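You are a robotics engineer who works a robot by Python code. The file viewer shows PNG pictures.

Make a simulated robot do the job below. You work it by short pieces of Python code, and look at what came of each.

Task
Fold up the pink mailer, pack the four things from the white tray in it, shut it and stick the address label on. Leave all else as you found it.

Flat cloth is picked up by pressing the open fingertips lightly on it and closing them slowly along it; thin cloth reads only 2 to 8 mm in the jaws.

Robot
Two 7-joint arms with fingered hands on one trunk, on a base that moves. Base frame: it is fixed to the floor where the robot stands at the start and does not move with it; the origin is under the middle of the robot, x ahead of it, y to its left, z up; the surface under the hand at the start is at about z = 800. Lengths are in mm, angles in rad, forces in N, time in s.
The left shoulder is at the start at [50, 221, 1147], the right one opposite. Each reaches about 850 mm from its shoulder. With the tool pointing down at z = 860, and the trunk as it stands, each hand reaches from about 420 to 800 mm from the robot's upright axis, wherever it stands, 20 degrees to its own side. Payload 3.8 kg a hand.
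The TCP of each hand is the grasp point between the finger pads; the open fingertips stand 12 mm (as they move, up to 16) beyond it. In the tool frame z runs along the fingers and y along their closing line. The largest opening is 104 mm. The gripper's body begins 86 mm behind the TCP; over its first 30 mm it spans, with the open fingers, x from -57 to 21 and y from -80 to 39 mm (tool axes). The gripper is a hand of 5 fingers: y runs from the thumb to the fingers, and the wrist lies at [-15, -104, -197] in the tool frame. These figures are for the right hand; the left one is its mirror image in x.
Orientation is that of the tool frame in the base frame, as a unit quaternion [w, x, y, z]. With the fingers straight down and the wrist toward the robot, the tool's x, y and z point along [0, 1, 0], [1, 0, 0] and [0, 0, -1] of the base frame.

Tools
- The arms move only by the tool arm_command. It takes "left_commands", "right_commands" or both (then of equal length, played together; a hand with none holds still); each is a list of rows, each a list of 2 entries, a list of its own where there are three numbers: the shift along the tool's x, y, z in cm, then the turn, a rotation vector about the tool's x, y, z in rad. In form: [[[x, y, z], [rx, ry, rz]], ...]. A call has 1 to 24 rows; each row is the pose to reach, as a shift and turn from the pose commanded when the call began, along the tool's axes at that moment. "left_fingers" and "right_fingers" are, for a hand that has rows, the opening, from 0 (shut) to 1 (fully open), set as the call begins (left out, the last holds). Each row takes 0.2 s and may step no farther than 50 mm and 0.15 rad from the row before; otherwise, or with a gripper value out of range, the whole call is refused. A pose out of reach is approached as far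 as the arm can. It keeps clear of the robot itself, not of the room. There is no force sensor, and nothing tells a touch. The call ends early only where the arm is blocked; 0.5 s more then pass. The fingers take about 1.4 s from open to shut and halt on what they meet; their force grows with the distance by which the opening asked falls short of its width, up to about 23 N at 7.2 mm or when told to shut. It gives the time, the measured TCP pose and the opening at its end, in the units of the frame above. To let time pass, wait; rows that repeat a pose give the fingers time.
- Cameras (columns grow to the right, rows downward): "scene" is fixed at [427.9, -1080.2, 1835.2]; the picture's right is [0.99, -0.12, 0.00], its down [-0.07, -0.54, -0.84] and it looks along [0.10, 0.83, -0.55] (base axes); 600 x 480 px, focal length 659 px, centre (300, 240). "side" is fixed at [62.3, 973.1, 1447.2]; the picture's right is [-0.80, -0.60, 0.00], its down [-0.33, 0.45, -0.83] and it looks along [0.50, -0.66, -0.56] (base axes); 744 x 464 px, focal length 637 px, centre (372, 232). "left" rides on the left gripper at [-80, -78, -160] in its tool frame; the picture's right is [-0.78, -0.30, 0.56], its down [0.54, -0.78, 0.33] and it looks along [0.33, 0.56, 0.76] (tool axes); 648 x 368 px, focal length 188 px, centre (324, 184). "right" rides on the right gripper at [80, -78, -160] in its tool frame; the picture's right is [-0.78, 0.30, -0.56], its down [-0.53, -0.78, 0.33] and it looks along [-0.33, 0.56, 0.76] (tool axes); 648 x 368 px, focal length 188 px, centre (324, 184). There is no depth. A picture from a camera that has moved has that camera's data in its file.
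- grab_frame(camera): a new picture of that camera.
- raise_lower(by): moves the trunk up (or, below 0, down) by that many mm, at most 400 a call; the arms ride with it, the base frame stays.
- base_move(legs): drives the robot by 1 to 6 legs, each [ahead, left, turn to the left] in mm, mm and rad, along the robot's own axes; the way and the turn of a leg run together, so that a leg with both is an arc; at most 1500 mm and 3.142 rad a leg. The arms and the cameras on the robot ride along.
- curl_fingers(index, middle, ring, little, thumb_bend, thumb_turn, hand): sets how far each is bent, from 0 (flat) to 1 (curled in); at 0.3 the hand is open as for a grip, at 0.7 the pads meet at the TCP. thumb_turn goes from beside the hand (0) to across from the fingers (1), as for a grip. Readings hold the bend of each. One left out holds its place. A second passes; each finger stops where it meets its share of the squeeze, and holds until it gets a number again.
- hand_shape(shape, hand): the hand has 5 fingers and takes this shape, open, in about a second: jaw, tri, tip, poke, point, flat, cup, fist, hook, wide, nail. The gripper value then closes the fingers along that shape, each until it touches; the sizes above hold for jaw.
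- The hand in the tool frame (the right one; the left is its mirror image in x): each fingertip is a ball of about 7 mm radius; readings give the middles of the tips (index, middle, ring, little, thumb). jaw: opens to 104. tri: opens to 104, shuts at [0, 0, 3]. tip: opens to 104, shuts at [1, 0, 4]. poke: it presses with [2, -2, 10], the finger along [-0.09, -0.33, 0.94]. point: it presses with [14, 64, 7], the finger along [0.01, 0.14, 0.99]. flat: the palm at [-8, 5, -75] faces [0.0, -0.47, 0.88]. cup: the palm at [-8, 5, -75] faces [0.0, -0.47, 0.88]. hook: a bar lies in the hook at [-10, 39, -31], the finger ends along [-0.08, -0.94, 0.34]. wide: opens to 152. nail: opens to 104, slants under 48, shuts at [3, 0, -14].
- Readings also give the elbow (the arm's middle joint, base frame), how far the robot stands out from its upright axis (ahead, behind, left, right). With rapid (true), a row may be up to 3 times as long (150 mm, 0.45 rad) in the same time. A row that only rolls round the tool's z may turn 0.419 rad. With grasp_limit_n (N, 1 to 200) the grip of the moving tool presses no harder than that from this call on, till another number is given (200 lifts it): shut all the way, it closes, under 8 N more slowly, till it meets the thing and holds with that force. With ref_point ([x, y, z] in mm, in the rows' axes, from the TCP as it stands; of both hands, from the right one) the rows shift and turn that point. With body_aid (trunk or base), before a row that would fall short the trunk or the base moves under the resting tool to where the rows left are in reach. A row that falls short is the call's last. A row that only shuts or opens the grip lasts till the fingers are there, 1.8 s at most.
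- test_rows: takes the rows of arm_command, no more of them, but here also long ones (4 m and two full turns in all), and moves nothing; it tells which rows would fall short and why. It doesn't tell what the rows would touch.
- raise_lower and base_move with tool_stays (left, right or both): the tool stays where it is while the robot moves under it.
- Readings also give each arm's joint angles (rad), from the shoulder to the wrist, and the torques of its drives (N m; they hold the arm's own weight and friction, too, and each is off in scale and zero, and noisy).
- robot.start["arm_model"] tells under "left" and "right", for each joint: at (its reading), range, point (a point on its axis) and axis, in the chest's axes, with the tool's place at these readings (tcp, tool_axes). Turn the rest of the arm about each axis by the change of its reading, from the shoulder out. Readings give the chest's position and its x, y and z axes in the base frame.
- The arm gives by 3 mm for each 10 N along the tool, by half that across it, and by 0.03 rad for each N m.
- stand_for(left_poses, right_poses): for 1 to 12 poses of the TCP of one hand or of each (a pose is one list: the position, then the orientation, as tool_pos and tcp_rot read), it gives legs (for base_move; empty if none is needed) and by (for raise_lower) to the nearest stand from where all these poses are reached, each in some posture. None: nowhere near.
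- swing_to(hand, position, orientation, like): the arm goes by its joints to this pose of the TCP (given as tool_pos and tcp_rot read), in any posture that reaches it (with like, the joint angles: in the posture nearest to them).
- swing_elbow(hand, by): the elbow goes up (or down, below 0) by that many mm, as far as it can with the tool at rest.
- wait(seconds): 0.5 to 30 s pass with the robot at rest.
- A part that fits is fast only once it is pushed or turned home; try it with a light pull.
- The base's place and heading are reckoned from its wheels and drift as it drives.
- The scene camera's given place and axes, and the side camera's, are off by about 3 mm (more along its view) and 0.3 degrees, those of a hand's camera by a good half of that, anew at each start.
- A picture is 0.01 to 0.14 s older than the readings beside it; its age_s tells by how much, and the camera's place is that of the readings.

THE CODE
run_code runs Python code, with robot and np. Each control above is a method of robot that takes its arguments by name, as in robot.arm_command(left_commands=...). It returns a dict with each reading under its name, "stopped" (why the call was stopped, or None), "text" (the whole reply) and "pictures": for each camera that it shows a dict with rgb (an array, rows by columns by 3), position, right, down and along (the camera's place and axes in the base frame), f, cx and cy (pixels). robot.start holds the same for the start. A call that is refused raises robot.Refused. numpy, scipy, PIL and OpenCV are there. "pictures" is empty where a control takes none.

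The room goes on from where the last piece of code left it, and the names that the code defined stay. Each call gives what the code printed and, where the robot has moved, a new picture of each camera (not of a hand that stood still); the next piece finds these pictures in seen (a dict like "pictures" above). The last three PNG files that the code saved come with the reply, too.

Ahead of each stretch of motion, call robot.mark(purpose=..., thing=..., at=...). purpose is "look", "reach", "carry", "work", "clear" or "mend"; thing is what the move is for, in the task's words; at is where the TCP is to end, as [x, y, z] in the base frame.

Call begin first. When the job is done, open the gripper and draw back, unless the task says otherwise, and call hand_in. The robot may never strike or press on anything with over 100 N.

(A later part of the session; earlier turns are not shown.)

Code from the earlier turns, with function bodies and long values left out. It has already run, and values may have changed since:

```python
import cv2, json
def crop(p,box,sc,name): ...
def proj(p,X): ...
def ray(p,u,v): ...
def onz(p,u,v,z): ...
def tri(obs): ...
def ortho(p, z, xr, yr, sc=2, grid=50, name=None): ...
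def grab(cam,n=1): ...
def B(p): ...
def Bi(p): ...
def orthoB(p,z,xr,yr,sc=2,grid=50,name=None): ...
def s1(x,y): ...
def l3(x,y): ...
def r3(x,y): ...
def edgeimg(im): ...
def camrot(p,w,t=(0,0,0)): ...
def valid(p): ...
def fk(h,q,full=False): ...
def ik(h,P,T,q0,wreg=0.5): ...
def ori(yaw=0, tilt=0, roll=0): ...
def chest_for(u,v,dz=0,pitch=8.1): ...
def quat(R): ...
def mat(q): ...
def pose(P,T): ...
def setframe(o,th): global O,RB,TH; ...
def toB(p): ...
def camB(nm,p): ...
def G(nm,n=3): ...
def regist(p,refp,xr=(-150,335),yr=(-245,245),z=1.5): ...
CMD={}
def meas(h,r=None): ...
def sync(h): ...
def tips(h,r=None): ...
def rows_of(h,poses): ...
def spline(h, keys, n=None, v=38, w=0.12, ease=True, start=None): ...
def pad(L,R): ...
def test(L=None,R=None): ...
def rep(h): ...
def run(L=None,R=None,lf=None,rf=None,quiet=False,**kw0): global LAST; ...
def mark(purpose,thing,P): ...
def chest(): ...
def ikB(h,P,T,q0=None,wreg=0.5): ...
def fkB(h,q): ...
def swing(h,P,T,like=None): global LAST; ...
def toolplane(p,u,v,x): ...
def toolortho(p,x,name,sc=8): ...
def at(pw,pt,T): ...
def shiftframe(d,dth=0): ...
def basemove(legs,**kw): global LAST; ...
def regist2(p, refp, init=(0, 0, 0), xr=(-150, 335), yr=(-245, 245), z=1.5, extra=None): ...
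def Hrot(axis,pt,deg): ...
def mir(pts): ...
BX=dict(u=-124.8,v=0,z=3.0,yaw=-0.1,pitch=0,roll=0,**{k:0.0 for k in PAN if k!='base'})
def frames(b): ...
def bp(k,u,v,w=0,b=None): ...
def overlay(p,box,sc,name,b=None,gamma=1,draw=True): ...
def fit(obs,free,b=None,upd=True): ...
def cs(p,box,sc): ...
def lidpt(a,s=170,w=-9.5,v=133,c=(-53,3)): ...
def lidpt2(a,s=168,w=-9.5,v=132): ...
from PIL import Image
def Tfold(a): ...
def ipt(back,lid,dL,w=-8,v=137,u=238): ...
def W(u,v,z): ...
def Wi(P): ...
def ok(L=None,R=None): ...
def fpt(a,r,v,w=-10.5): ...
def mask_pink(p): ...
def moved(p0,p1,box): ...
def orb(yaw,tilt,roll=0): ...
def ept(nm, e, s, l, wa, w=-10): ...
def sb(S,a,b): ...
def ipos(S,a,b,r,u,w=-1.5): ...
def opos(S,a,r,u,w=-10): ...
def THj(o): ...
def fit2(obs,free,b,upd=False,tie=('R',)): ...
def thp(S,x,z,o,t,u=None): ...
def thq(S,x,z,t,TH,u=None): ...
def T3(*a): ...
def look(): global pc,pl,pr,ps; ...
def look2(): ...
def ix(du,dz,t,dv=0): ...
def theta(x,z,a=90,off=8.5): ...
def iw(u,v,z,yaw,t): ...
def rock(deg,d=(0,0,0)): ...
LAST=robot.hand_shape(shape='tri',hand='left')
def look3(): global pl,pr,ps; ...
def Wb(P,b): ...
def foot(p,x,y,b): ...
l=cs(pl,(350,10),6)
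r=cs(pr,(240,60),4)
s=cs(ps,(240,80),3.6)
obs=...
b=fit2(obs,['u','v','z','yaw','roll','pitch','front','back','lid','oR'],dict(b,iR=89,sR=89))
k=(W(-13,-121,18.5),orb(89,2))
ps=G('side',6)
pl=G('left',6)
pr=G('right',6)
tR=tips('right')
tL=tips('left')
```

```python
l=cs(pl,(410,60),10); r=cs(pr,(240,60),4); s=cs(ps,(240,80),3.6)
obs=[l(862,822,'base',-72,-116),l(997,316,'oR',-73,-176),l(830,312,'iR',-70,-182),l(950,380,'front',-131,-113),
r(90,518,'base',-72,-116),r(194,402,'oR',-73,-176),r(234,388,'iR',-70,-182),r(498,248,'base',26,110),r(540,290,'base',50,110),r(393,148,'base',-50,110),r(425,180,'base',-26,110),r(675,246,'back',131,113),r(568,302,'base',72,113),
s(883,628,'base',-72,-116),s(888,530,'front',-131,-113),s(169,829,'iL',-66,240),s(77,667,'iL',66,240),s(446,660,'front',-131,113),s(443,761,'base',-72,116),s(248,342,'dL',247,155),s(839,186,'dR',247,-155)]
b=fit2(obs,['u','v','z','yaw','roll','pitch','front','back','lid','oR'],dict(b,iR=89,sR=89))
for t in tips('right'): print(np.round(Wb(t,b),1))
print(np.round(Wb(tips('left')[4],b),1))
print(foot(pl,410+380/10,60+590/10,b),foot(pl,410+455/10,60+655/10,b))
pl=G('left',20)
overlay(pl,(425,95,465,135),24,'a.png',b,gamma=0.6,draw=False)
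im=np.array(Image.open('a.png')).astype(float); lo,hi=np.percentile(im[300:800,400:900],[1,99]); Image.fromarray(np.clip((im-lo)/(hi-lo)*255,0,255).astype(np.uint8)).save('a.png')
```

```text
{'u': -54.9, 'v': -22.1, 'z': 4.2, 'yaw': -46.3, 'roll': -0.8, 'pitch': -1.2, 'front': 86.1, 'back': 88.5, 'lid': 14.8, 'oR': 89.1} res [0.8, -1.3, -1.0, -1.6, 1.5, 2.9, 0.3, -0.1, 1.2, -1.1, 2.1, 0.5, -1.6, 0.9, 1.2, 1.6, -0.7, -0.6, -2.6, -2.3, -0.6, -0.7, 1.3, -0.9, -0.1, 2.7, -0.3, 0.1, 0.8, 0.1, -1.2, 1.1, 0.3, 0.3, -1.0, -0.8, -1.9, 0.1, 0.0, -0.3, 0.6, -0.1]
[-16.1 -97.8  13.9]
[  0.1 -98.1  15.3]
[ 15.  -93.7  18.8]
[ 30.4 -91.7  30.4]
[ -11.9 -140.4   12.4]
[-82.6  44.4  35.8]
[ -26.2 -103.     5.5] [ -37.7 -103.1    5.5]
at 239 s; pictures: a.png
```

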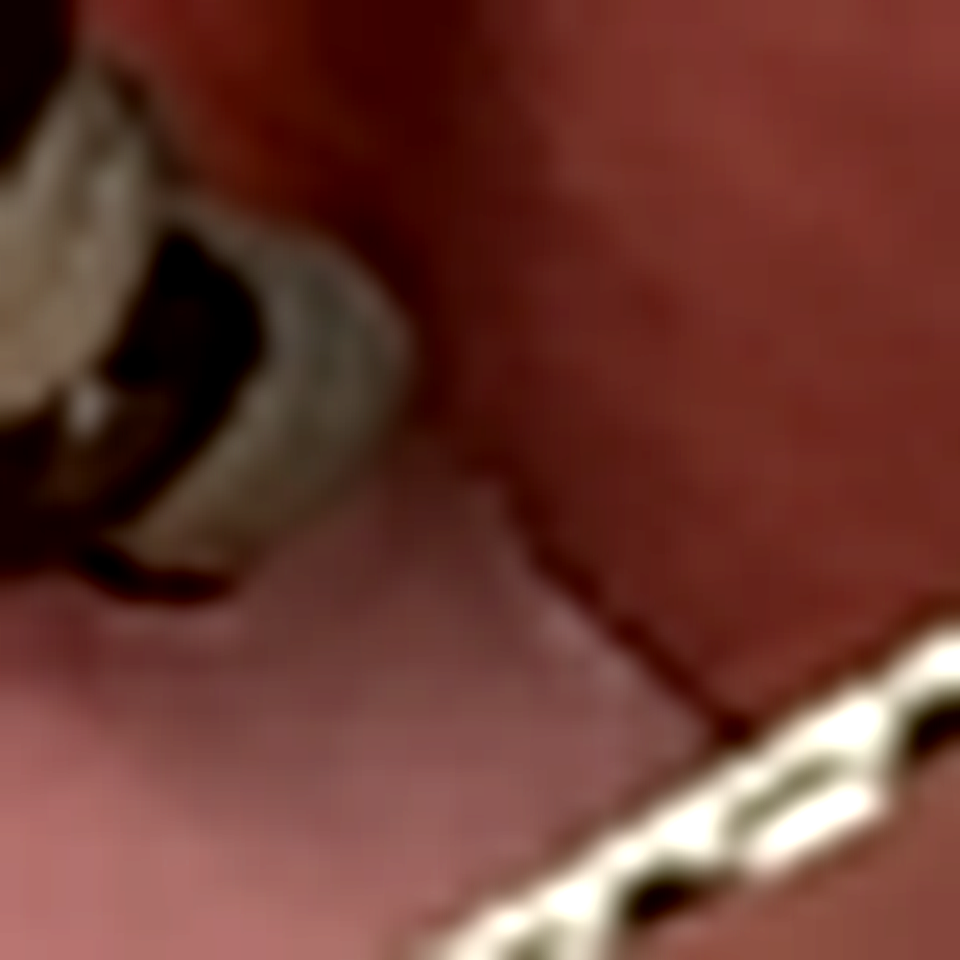

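```python
BX.update(u=b['u'],v=b['v'],yaw=b['yaw'],front=86,back=88.5,oR=89,sR=88,iR=88)
k1=(W(-12,-113.5,26),orb(90,0))
mark('work','right inner wall of the pink mailer',W(-12,-133,16))
run(R=spline('right',[k1],n=3),quiet=True)
run(R=[k1]*3,rf=0)
print(np.round([Wi(t) for t in tips('right')],1))
k2=(W(-12,-134,26),orb(90,0))
run(R=spline('right',[k2],n=6)); rep('left')
print(np.round([Wi(t) for t in tips('right')],1))
ps=G('side',6);pl=G('left',6);pr=G('right',6)
overlay(pl,(410,60,520,160),10,'a.png',gamma=0.6,draw=False)
overlay(pr,(240,60,480,280),4,'c.png',gamma=0.6,draw=False)
overlay(ps,(240,80,510,340),3.6,'b.png')
```

```text
EXTRA ["right joints allow a turn about the tool's z of: [2.793, -0.175]"]
EXTRA ["right joints allow a turn about the tool's z of: [2.793, -0.175]"]
right P [-147.5  -94.5   26.7] err [-2.2 -2.7  0.7] rot [-0.002  0.004 -0.   ] w 18.6 elbow [-350. -410.  411.]
   q [1.677, 0.775, -2.206, 1.869, 0.84, -0.433, 0.826] tau [17.37, -1.2, 12.04, 1.06, -0.11, 1.25, 0.28]
   tips tool [[6.3, 19.0, 3.1], [-10.5, 19.2, 3.1], [-27.6, 19.5, -1.0], [-42.8, 19.0, -11.5], [-1.3, -3.8, 0.4]]
   index [-138.1  -76.9   23.5] thumb [-149.4  -98.1   26.3]
[[ -17.8  -98.    23.5]
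 [  -1.   -97.8   23.5]
 [  16.1  -97.5   27.6]
 [  31.3  -97.9   38.1]
 [ -10.2 -120.8   26.3]]
EXTRA ["right joints allow a turn about the tool's z of: [2.618, -0.175]"]
right P [-160.7 -103.    29.4] err [-0.5  2.9  3.4] rot [ 0.007 -0.004  0.008] w 16.7 elbow [-362. -425.  412.]
   q [1.677, 0.838, -2.208, 1.93, 0.803, -0.435, 0.82] tau [13.43, 3.34, 4.2, -0.06, 0.18, -0.95, 0.01]
   tips tool [[6.6, 19.1, 3.1], [-10.5, 20.4, 3.0], [-28.1, 18.6, -0.8], [-41.6, 18.2, -12.7], [0.6, -0.4, 0.6]]
   index [-151.5  -85.    26.5] thumb [-161.4 -102.9   28.8]
left P [-74.7  58.9  41.3] err [-2.8 -5.6  0.3] rot [-0.007  0.004 -0.012] w 0.0 elbow [-323.  362.  410.]
   q [1.663, 0.597, -2.149, 1.581, 1.269, -0.346, 0.443] tau [18.69, 4.39, 4.01, -5.68, -1.53, -0.5, -0.27]
   tips tool [[-9.6, 4.6, 2.8], [9.2, 5.3, 3.7], [25.2, -3.8, -66.0], [37.2, -6.4, -69.8], [1.0, -7.4, 2.1]]
   index [-78.2  48.8  38.8] thumb [-79.1  64.8  38.9]
[[ -21.2 -113.2   26.5]
 [  -4.1 -111.8   26.5]
 [  13.5 -113.5   30.3]
 [  27.  -113.9   42.2]
 [ -15.1 -132.7   28.8]]
at 244 s; pictures: scene, right, left, side, a.png, c.png, b.png
```

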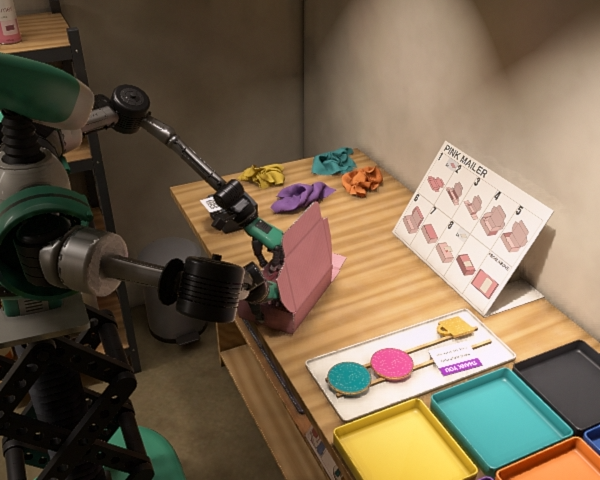

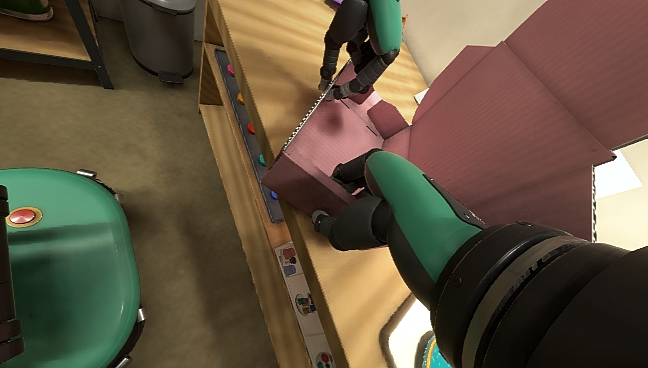

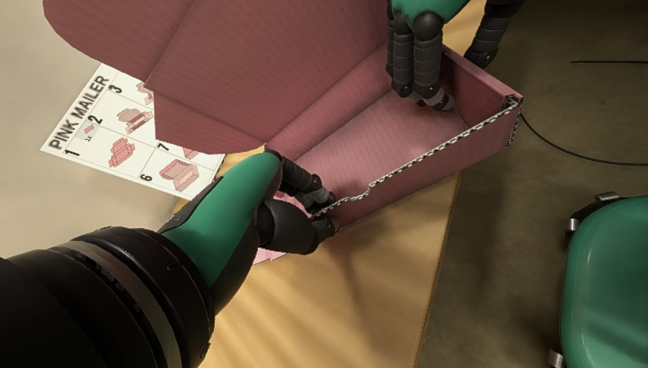

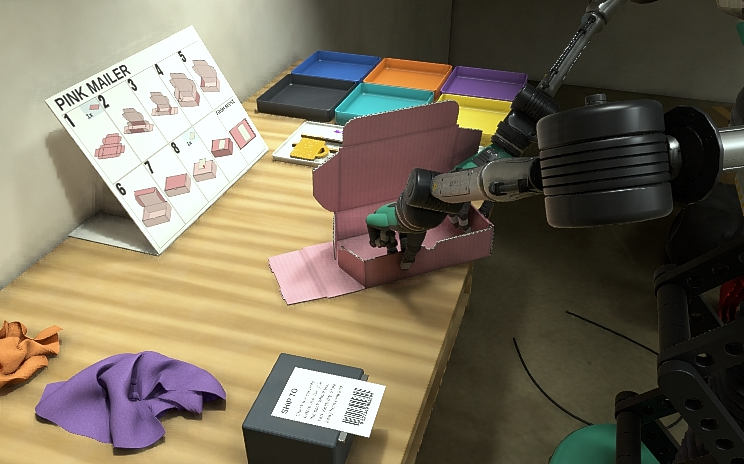

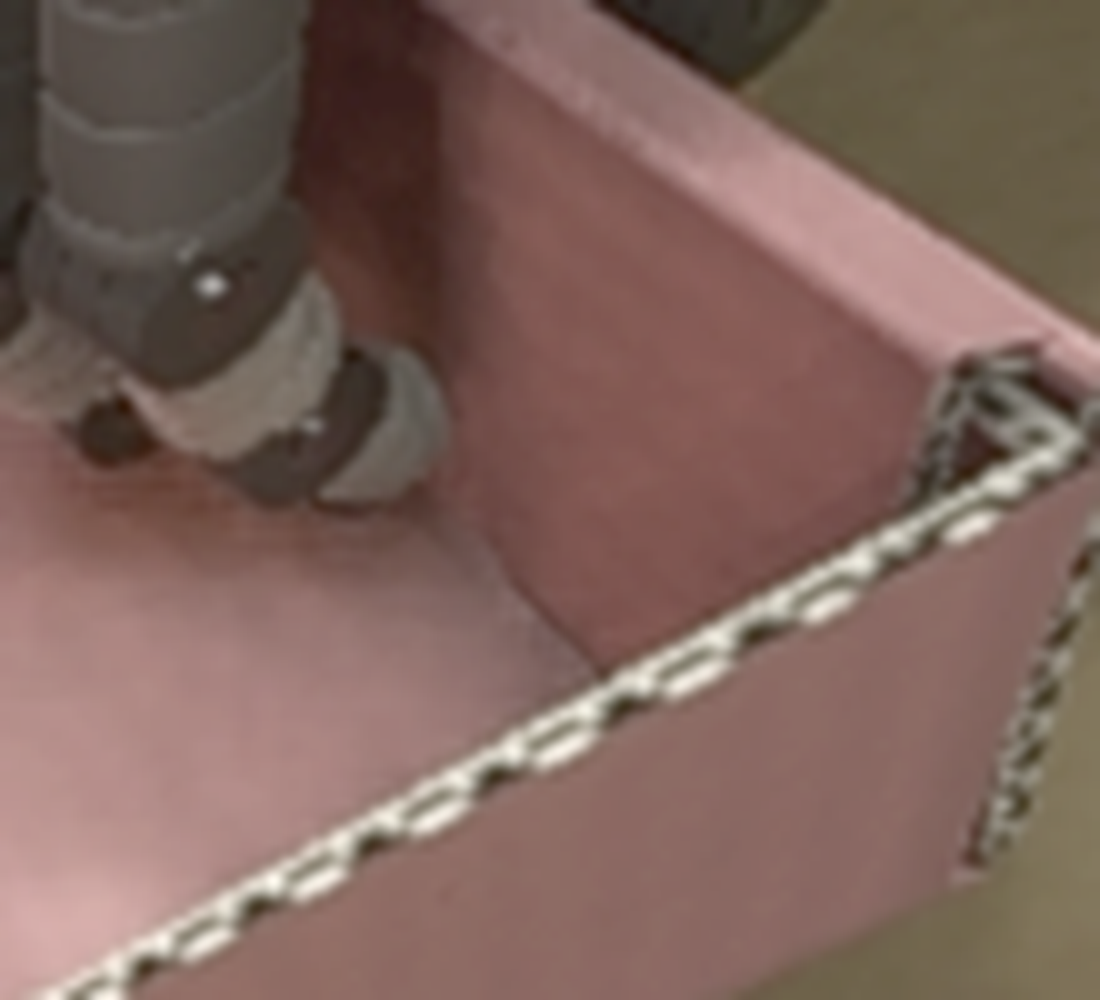

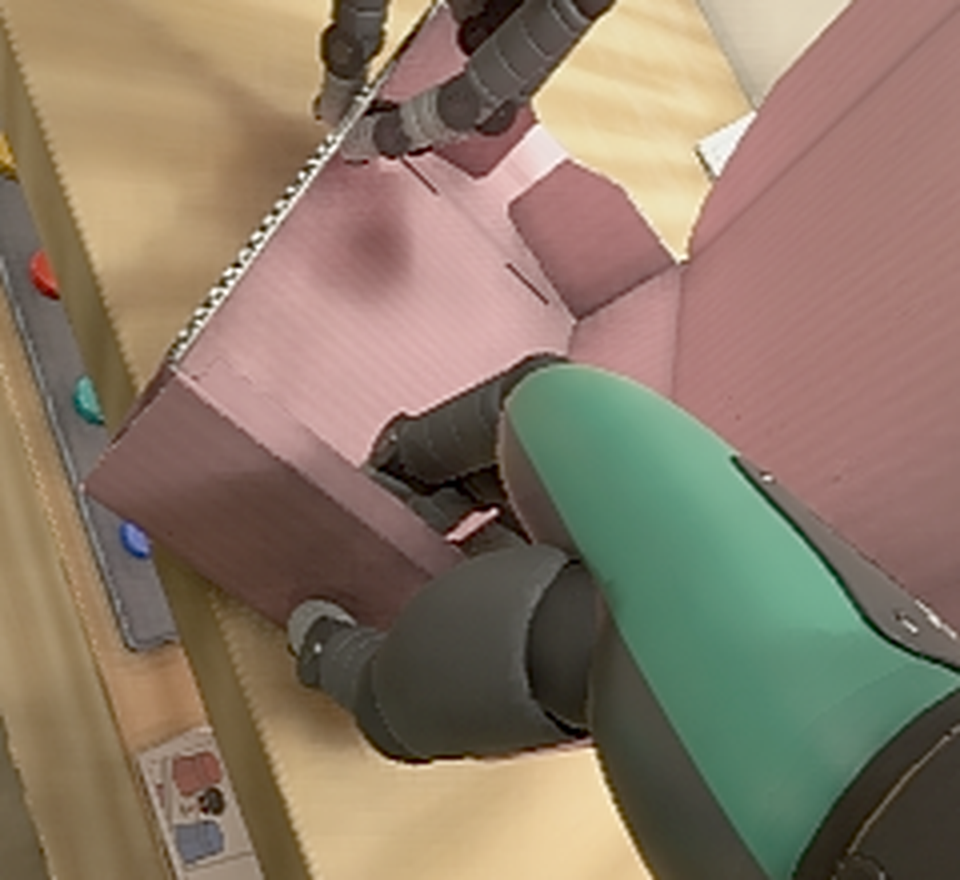

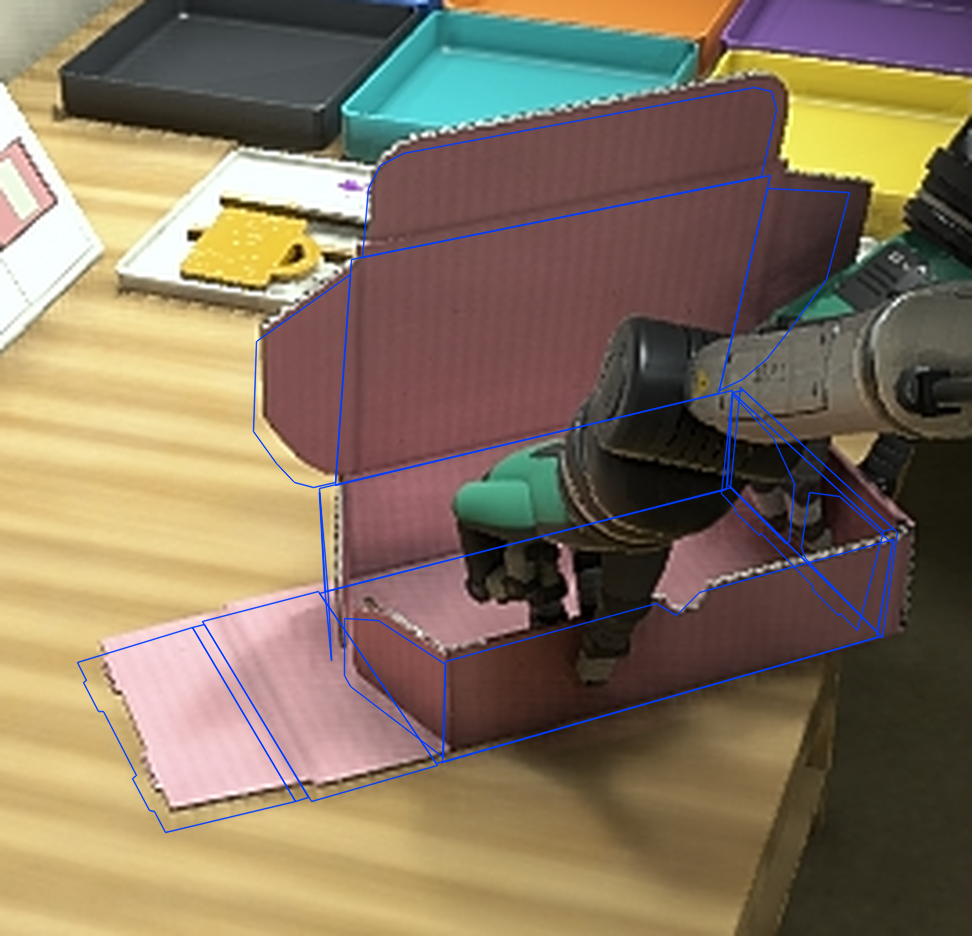

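```python
ps=G('side',4);pl=G('left',4);pr=G('right',4);pc=G('scene',4)
overlay(ps,(240,80,510,340),3.6,'a.png',draw=False)
overlay(pl,(390,30,550,180),6.5,'b.png',gamma=0.6,draw=False)
overlay(pc,(200,180,400,400),4.5,'c.png',gamma=0.8,draw=False)
rep('left');rep('right')
print(np.round([Wi(t) for t in tips('right')],1)); print(np.round([Wi(t) for t in tips('left')],1))
```

```text
left P [-74.7  58.9  41.3] err [-2.8 -5.6  0.3] rot [-0.007  0.004 -0.012] w 0.0 elbow [-323.  362.  410.]
   q [1.663, 0.597, -2.149, 1.581, 1.269, -0.346, 0.443] tau [18.69, 4.39, 4.01, -5.68, -1.53, -0.5, -0.27]
   tips tool [[-9.6, 4.6, 2.8], [9.2, 5.3, 3.7], [25.2, -3.8, -66.0], [37.2, -6.4, -69.8], [1.0, -7.4, 2.1]]
   index [-78.2  48.8  38.8] thumb [-79.1  64.8  38.9]
right P [-160.7 -103.    29.4] err [-0.5  2.9  3.4] rot [ 0.007 -0.004  0.008] w 16.7 elbow [-362. -425.  412.]
   q [1.677, 0.838, -2.208, 1.93, 0.803, -0.435, 0.82] tau [13.43, 3.34, 4.2, -0.06, 0.18, -0.95, 0.01]
   tips tool [[6.6, 19.1, 3.1], [-10.5, 20.4, 3.0], [-28.1, 18.6, -0.8], [-41.6, 18.2, -12.7], [0.6, -0.4, 0.6]]
   index [-151.5  -85.    26.5] thumb [-161.4 -102.9   28.8]
[[ -21.2 -113.2   26.5]
 [  -4.1 -111.8   26.5]
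 [  13.5 -113.5   30.3]
 [  27.  -113.9   42.2]
 [ -15.1 -132.7   28.8]]
[[-67.4  32.1  38.8]
 [-67.   50.9  37.7]
 [-78.9  67.3 106.9]
 [-81.8  79.3 110.5]
 [-79.6  42.5  38.9]]
at 244 s; pictures: a.png, b.png, c.png
```

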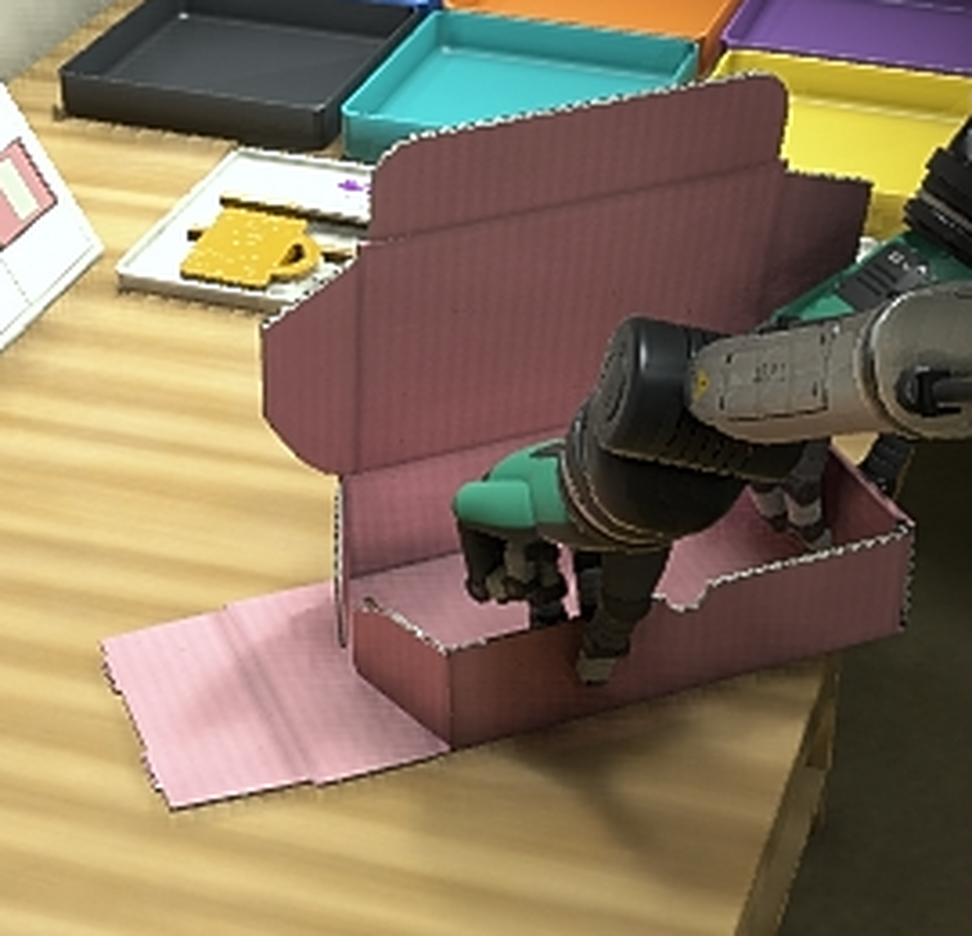

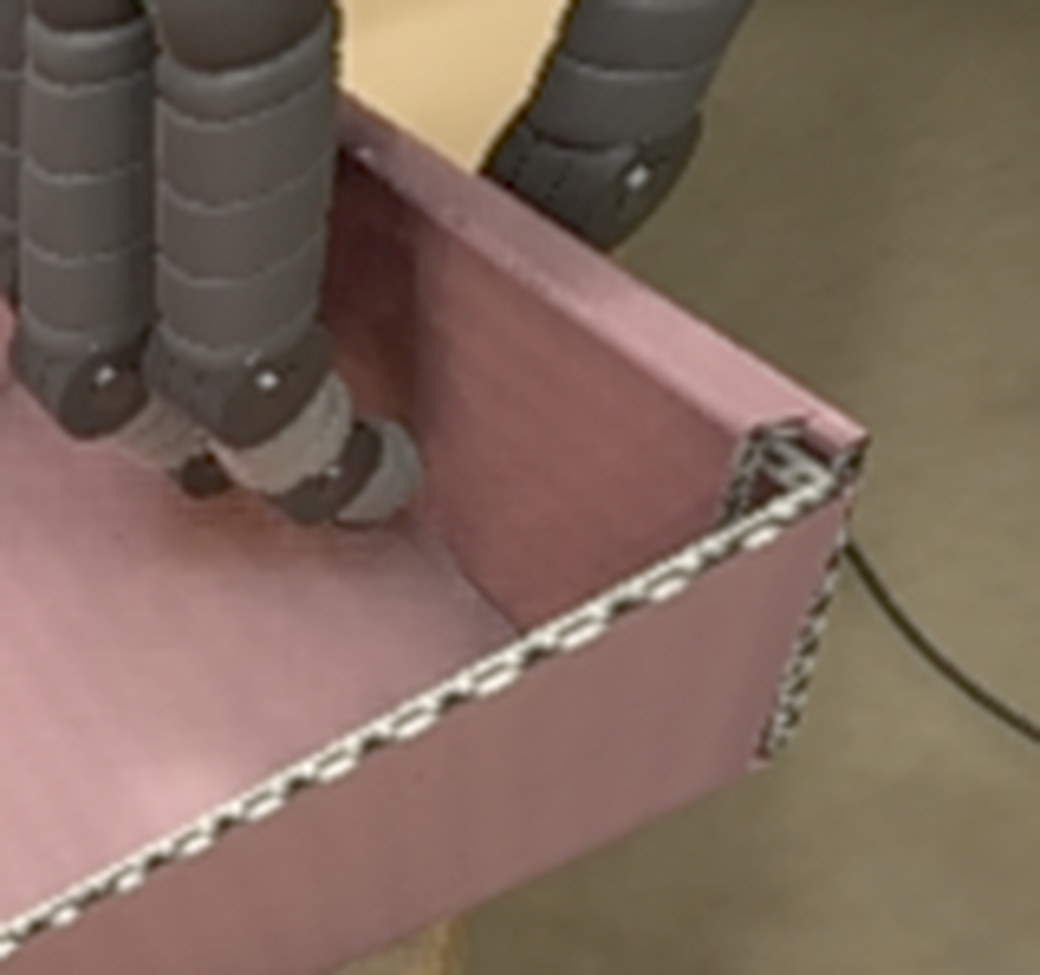

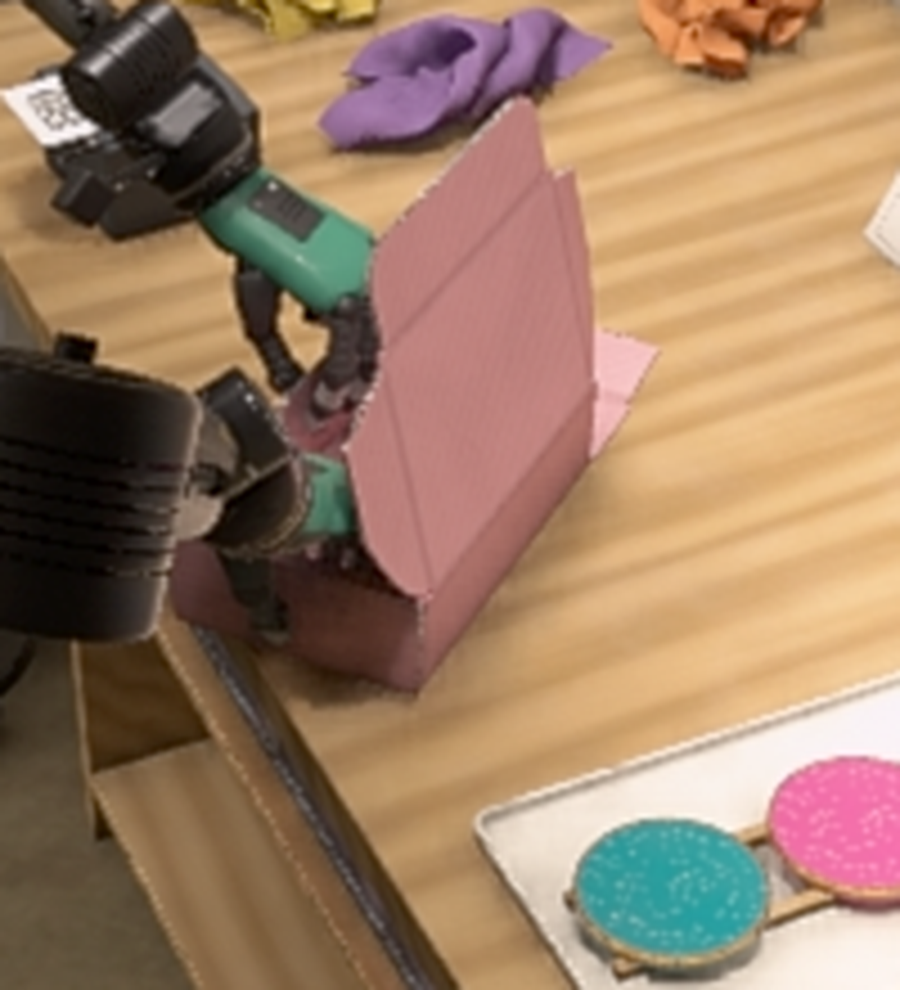

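```python
PL,TL=CMD['left']
mark('work','right inner wall: press out and down into the slots',W(-12,-139,14))
R=spline('right',[(W(-12,-139,22),orb(90,0)),(W(-12,-139,14),orb(90,0))],n=6)
L=spline('left',[(PL+[0,0,-3],TL)],n=6)
run(L,R)
print([l for l in LAST['text'].split('\n')][:3])
ps=G('side',4);pl=G('left',4);pr=G('right',4)
overlay(pl,(390,30,550,180),6.5,'b.png',gamma=0.6,draw=False)
overlay(ps,(240,80,510,340),3.6,'a.png',draw=False)
print(np.round([Wi(t) for t in tips('right')],1))
```

```text
EXTRA ["left joints allow a turn about the tool's z of: [0.0, 0.0]", "right joints allow a turn about the tool's z of: [2.618, -0.175]"]
left P [-75.6  57.8  37.1] err [-3.6 -6.7 -0.9] rot [-0.009  0.004 -0.016] w 0.0 elbow [-321.  362.  408.]
   q [1.655, 0.592, -2.147, 1.574, 1.264, -0.339, 0.443] tau [20.02, 6.09, 3.64, -7.27, -1.86, -0.73, -0.43]
   tips tool [[-9.6, 4.6, 2.8], [8.7, 5.9, 4.1], [25.2, -3.8, -66.0], [37.2, -6.4, -69.8], [-0.7, -6.9, 3.2]]
   index [-79.2  47.7  34.6] thumb [-80.8  62.2  33.6]
right P [-163.8 -106.1   20.9] err [0.  3.3 6.9] rot [ 0.011 -0.009  0.01 ] w 17.4 elbow [-368. -429.  403.]
   q [1.639, 0.848, -2.194, 1.923, 0.752, -0.428, 0.838] tau [9.35, 5.09, 0.04, -0.55, 0.28, -1.83, -0.09]
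   tips tool [[6.6, 19.1, 3.1], [-9.3, 19.6, 2.5], [-27.2, 17.3, -0.3], [-42.0, 17.6, -11.5], [1.6, 1.4, 0.2]]
   index [-154.6  -88.    18.1] thumb [-163.9 -104.    20.7]
['time_s: 246.1', 'left_tool_pos: [509.9, 292.7, 837.1]', 'left_tcp_rot: [0.019, 0.856, 0.516, 0.006]']
[[ -21.1 -117.6   18.1]
 [  -5.3 -117.    18.7]
 [  12.7 -119.1   21.4]
 [  27.5 -118.9   32.6]
 [ -16.  -135.3   20.7]]
at 246 s; pictures: scene, right, left, side, b.png, a.png
```

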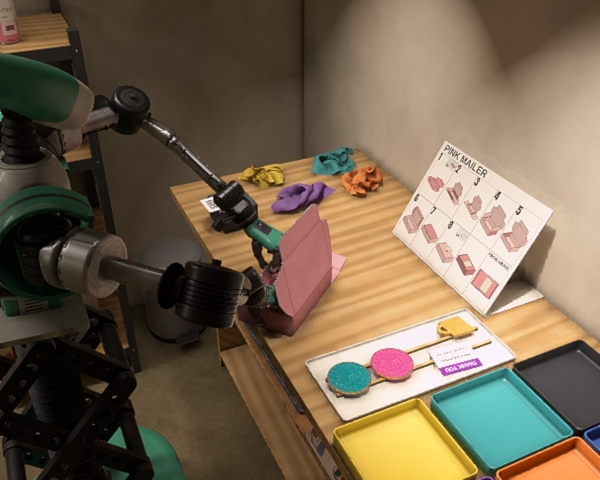

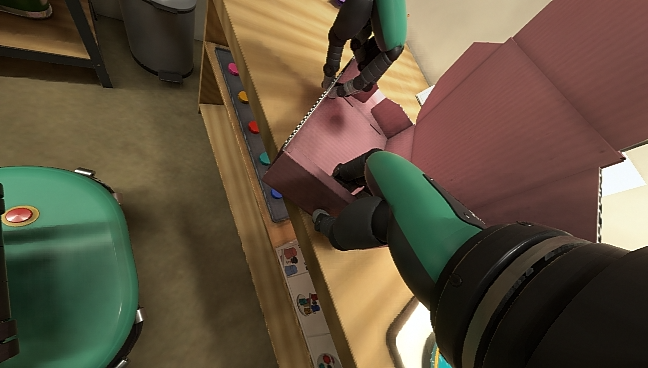

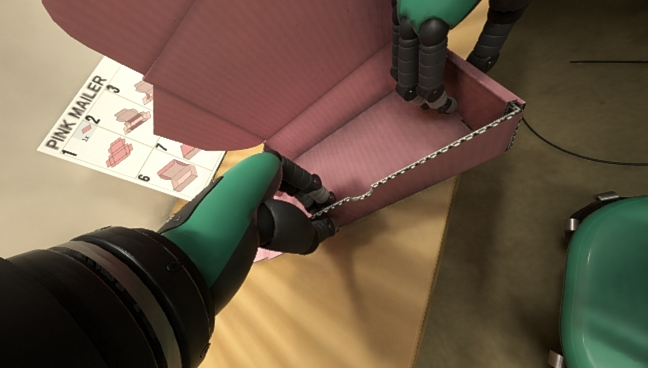

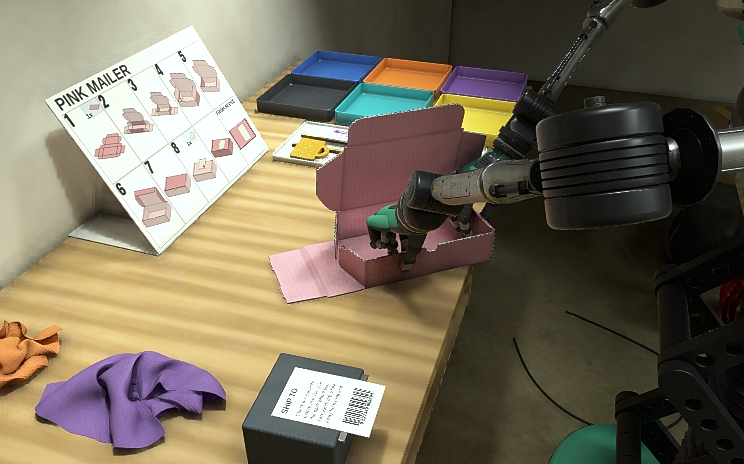

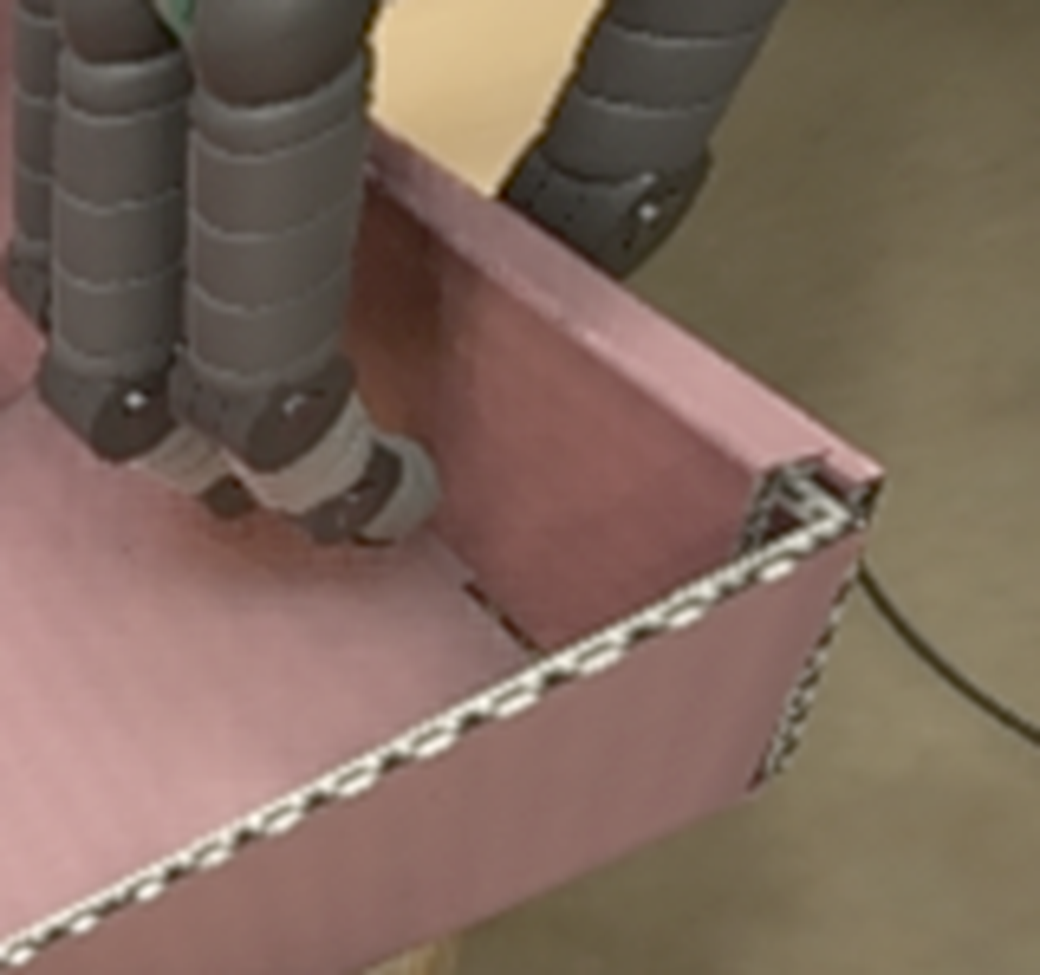

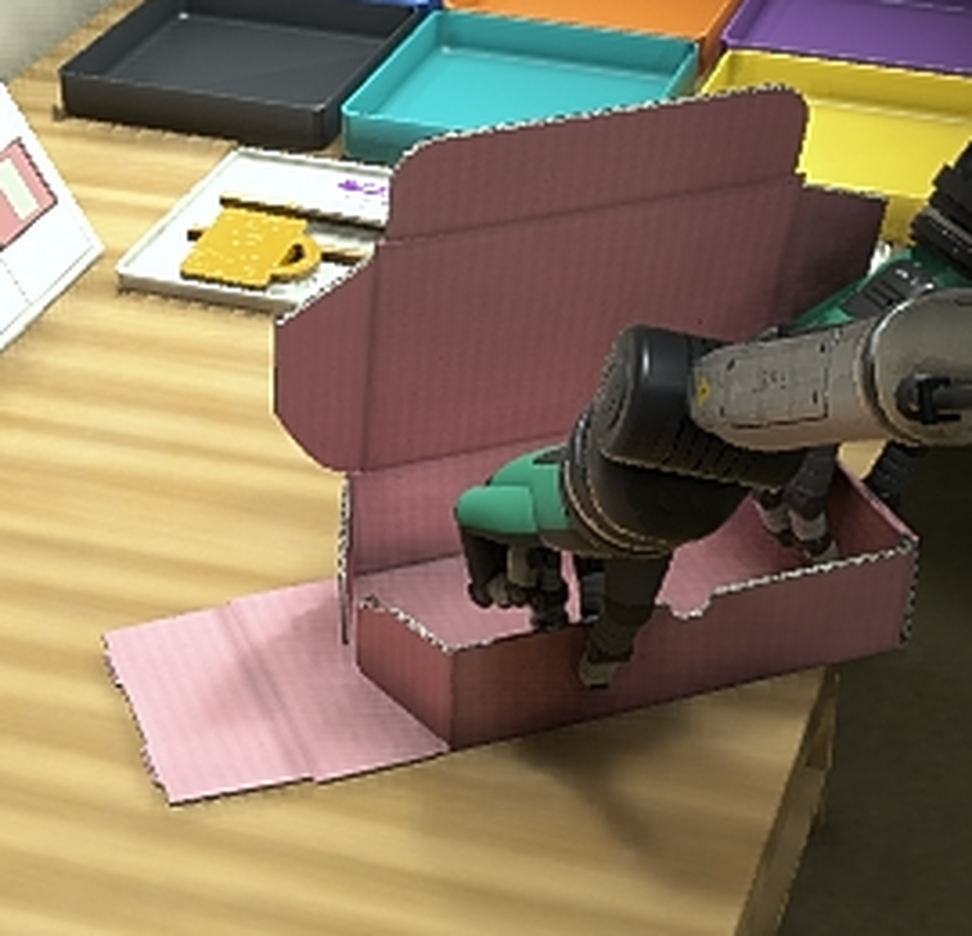

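```python
PL,TL=CMD['left']
mark('clear','right inner wall: ease off and let go',W(-12,-112,30))
R=spline('right',[(W(-12,-125,20),orb(90,0)),(W(-12,-116,23),orb(90,0))],n=5)
run(None,R)
R=spline('right',[(W(-12,-110,30),orb(90,0))],n=4)
run(None,R,rf=0.4)
ps=G('side',4);pl=G('left',4);pr=G('right',4)
overlay(pl,(390,30,550,180),6.5,'b.png',gamma=0.6,draw=False)
overlay(ps,(240,80,510,340),3.6,'a.png',draw=False)
print(np.round([Wi(t) for t in tips('right')],1))
```

```text
EXTRA ["right joints allow a turn about the tool's z of: [2.793, -0.175]"]
right P [-149.7  -94.8   23.2] err [-2.5 -1.3  0.2] rot [-0.002  0.004 -0.   ] w 14.6 elbow [-354. -411.  407.]
   q [1.656, 0.785, -2.192, 1.869, 0.829, -0.436, 0.817] tau [16.59, -0.23, 11.96, 1.18, -0.24, 1.0, 0.37]
   tips tool [[5.6, 15.2, 2.7], [-9.8, 15.8, 1.9], [-26.2, 16.2, -1.5], [-42.5, 15.5, -12.0], [0.8, -3.6, 1.1]]
   index [-142.6  -80.2   20.4] thumb [-152.9  -96.7   22.1]
EXTRA ["right joints allow a turn about the tool's z of: [2.793, -0.175]"]
right P [-145.3  -88.6   30.9] err [-2.5  0.8  0.9] rot [ 0.003  0.001 -0.   ] w 50.1 elbow [-349. -410.  410.]
   q [1.676, 0.771, -2.189, 1.868, 0.86, -0.442, 0.806] tau [15.04, 0.9, 9.15, 0.67, -0.14, 0.48, 0.19]
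   tips tool [[6.0, 37.1, 3.4], [-10.9, 33.2, 3.9], [-26.9, 30.6, -0.7], [-43.7, 30.2, -12.2], [0.3, -31.2, 2.2]]
   index [-122.6  -58.7   27.6] thumb [-168.1 -109.9   28.7]
[[ -20.3  -74.2   27.6]
 [  -3.4  -78.1   27. ]
 [  12.7  -80.7   31.6]
 [  29.5  -81.1   43. ]
 [ -14.6 -142.5   28.7]]
at 250 s; pictures: scene, right, left, side, b.png, a.png
```

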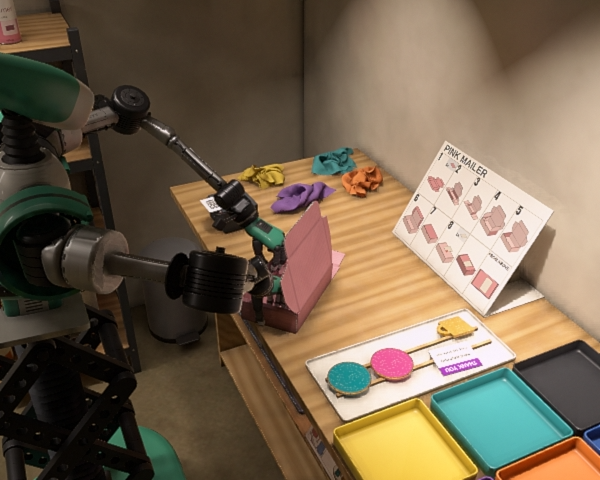

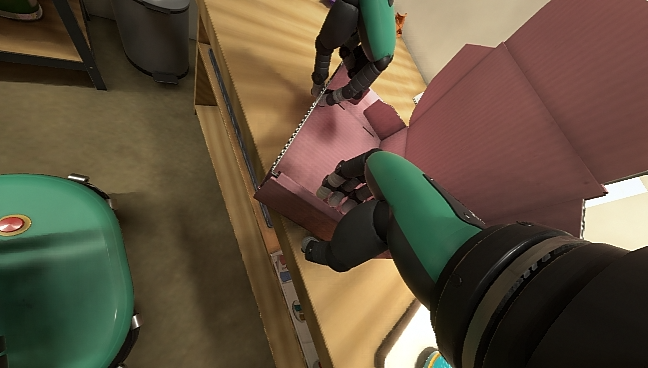

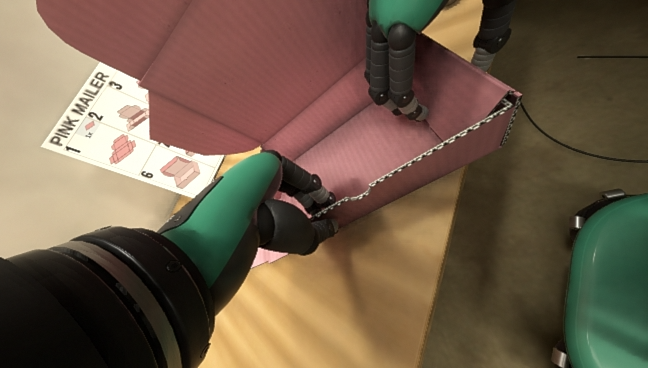

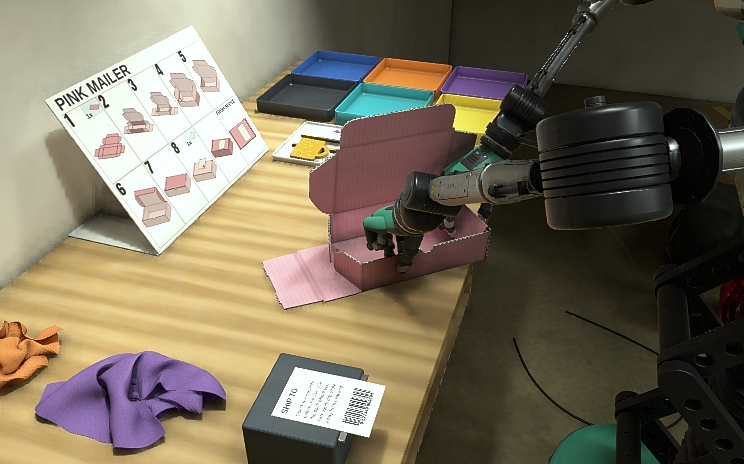

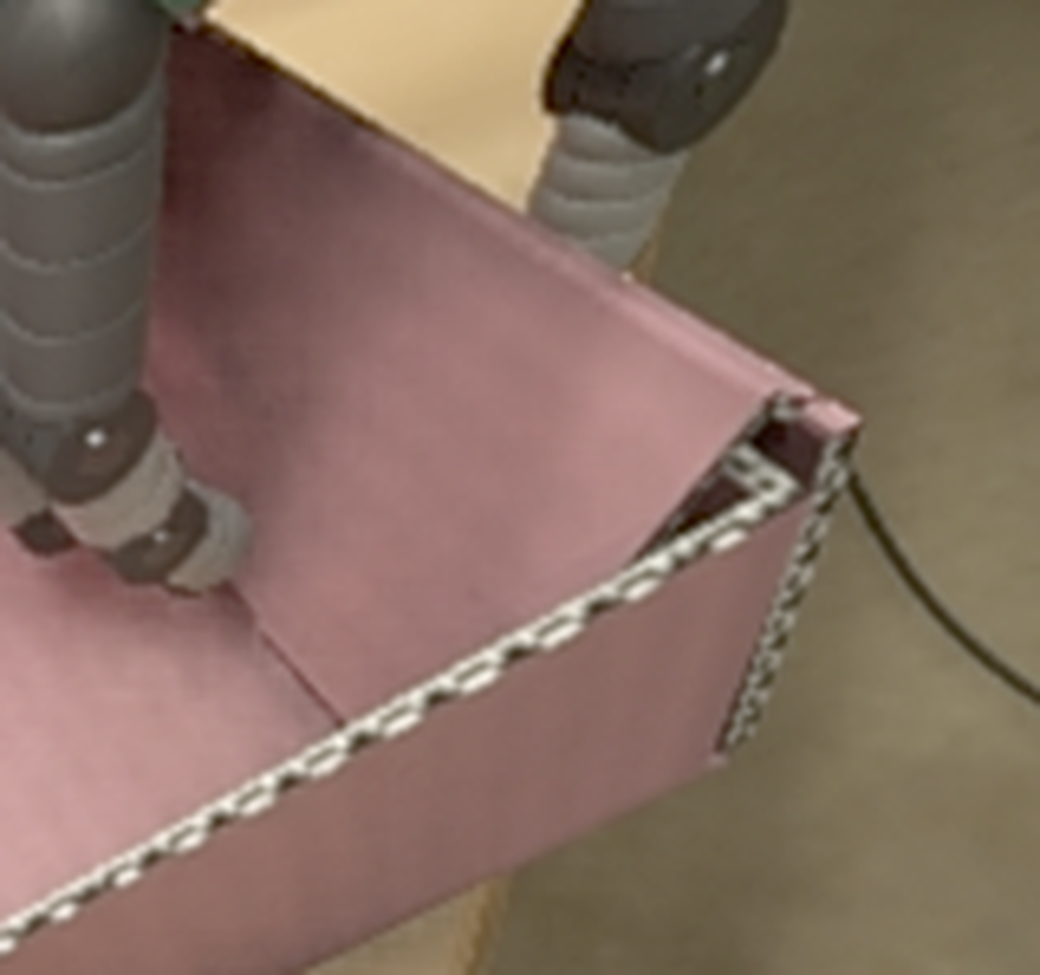

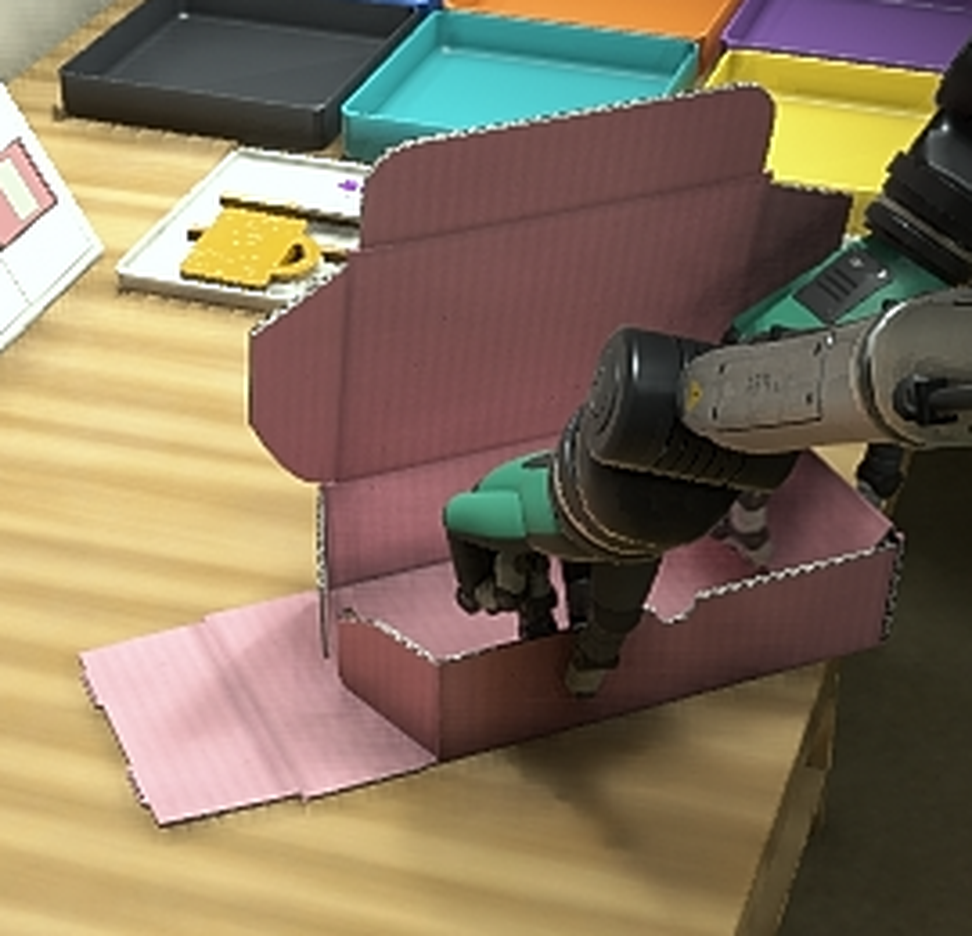

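```python
pc=G('scene',4)
def hand_grid(p,h,box,sc,name,xs,gamma=0.6):
    P,T=meas(h)
    rgb=(255*(p['rgb']/255.)**gamma).astype(np.uint8)
    im=np.array(Image.fromarray(rgb).crop(box).resize((int((box[2]-box[0])*sc),int((box[3]-box[1])*sc)),Image.LANCZOS))
    for y in range(-20,61,20):
        for z in range(-80,21,20):
            uv=((proj(p,P+T@np.array([xs,y,z])).ravel()-box[:2])*sc).round().astype(int)
            cv2.circle(im,tuple(map(int,uv)),3,(255,255,0),-1)
            cv2.putText(im,f'{y},{z}',(int(uv[0])+4,int(uv[1])-3),cv2.FONT_HERSHEY_SIMPLEX,0.45,(255,255,0),1,cv2.LINE_AA)
    Image.fromarray(im).save(name)
hand_grid(ps,'left',(345,185,445,285),10,'a.png',38)
hand_grid(pr,'left',(310,0,420,120),8,'b.png',25)
overlay(pr,(245,140,385,280),7,'c.png',gamma=0.6,draw=False)
print(robot.start.keys()); print({k:LAST[k] for k in LAST if 'bend' in k or 'finger' in k})
```

```text
dict_keys(['stopped', 'text', 'time_s', 'left_tool_pos', 'left_tcp_rot', 'left_gripper_width', 'left_shape', 'left_bend', 'left_fingertips', 'left_joint angles', 'left_joint torques', 'left_elbow', 'right_tool_pos', 'right_tcp_rot', 'right_gripper_width', 'right_shape', 'right_bend', 'right_fingertips', 'right_joint angles', 'right_joint torques', 'right_elbow', 'trunk travel left (down, up)', 'robot x, y, heading', 'stands out', 'chest position', 'chest axes', 'pictures', 'arm_model'])
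{'left_bend': [0.71, 0.71, 1.0, 1.0, 0.7, 1.0], 'left_fingertips': [[-9.6, 4.6, 2.8], [9.6, 5.2, 2.7], [25.2, -3.8, -66.0], [37.2, -6.4, -69.8], [0.1, -7.1, 2.4]], 'right_bend': [0.47, 0.5, 0.53, 0.54, 0.53, 1.0], 'right_fingertips': [[6.0, 37.1, 3.4], [-10.9, 33.2, 3.9], [-26.9, 30.6, -0.7], [-43.7, 30.2, -12.2], [0.3, -31.2, 2.2]]}
at 250 s; pictures: a.png, b.png, c.png
```

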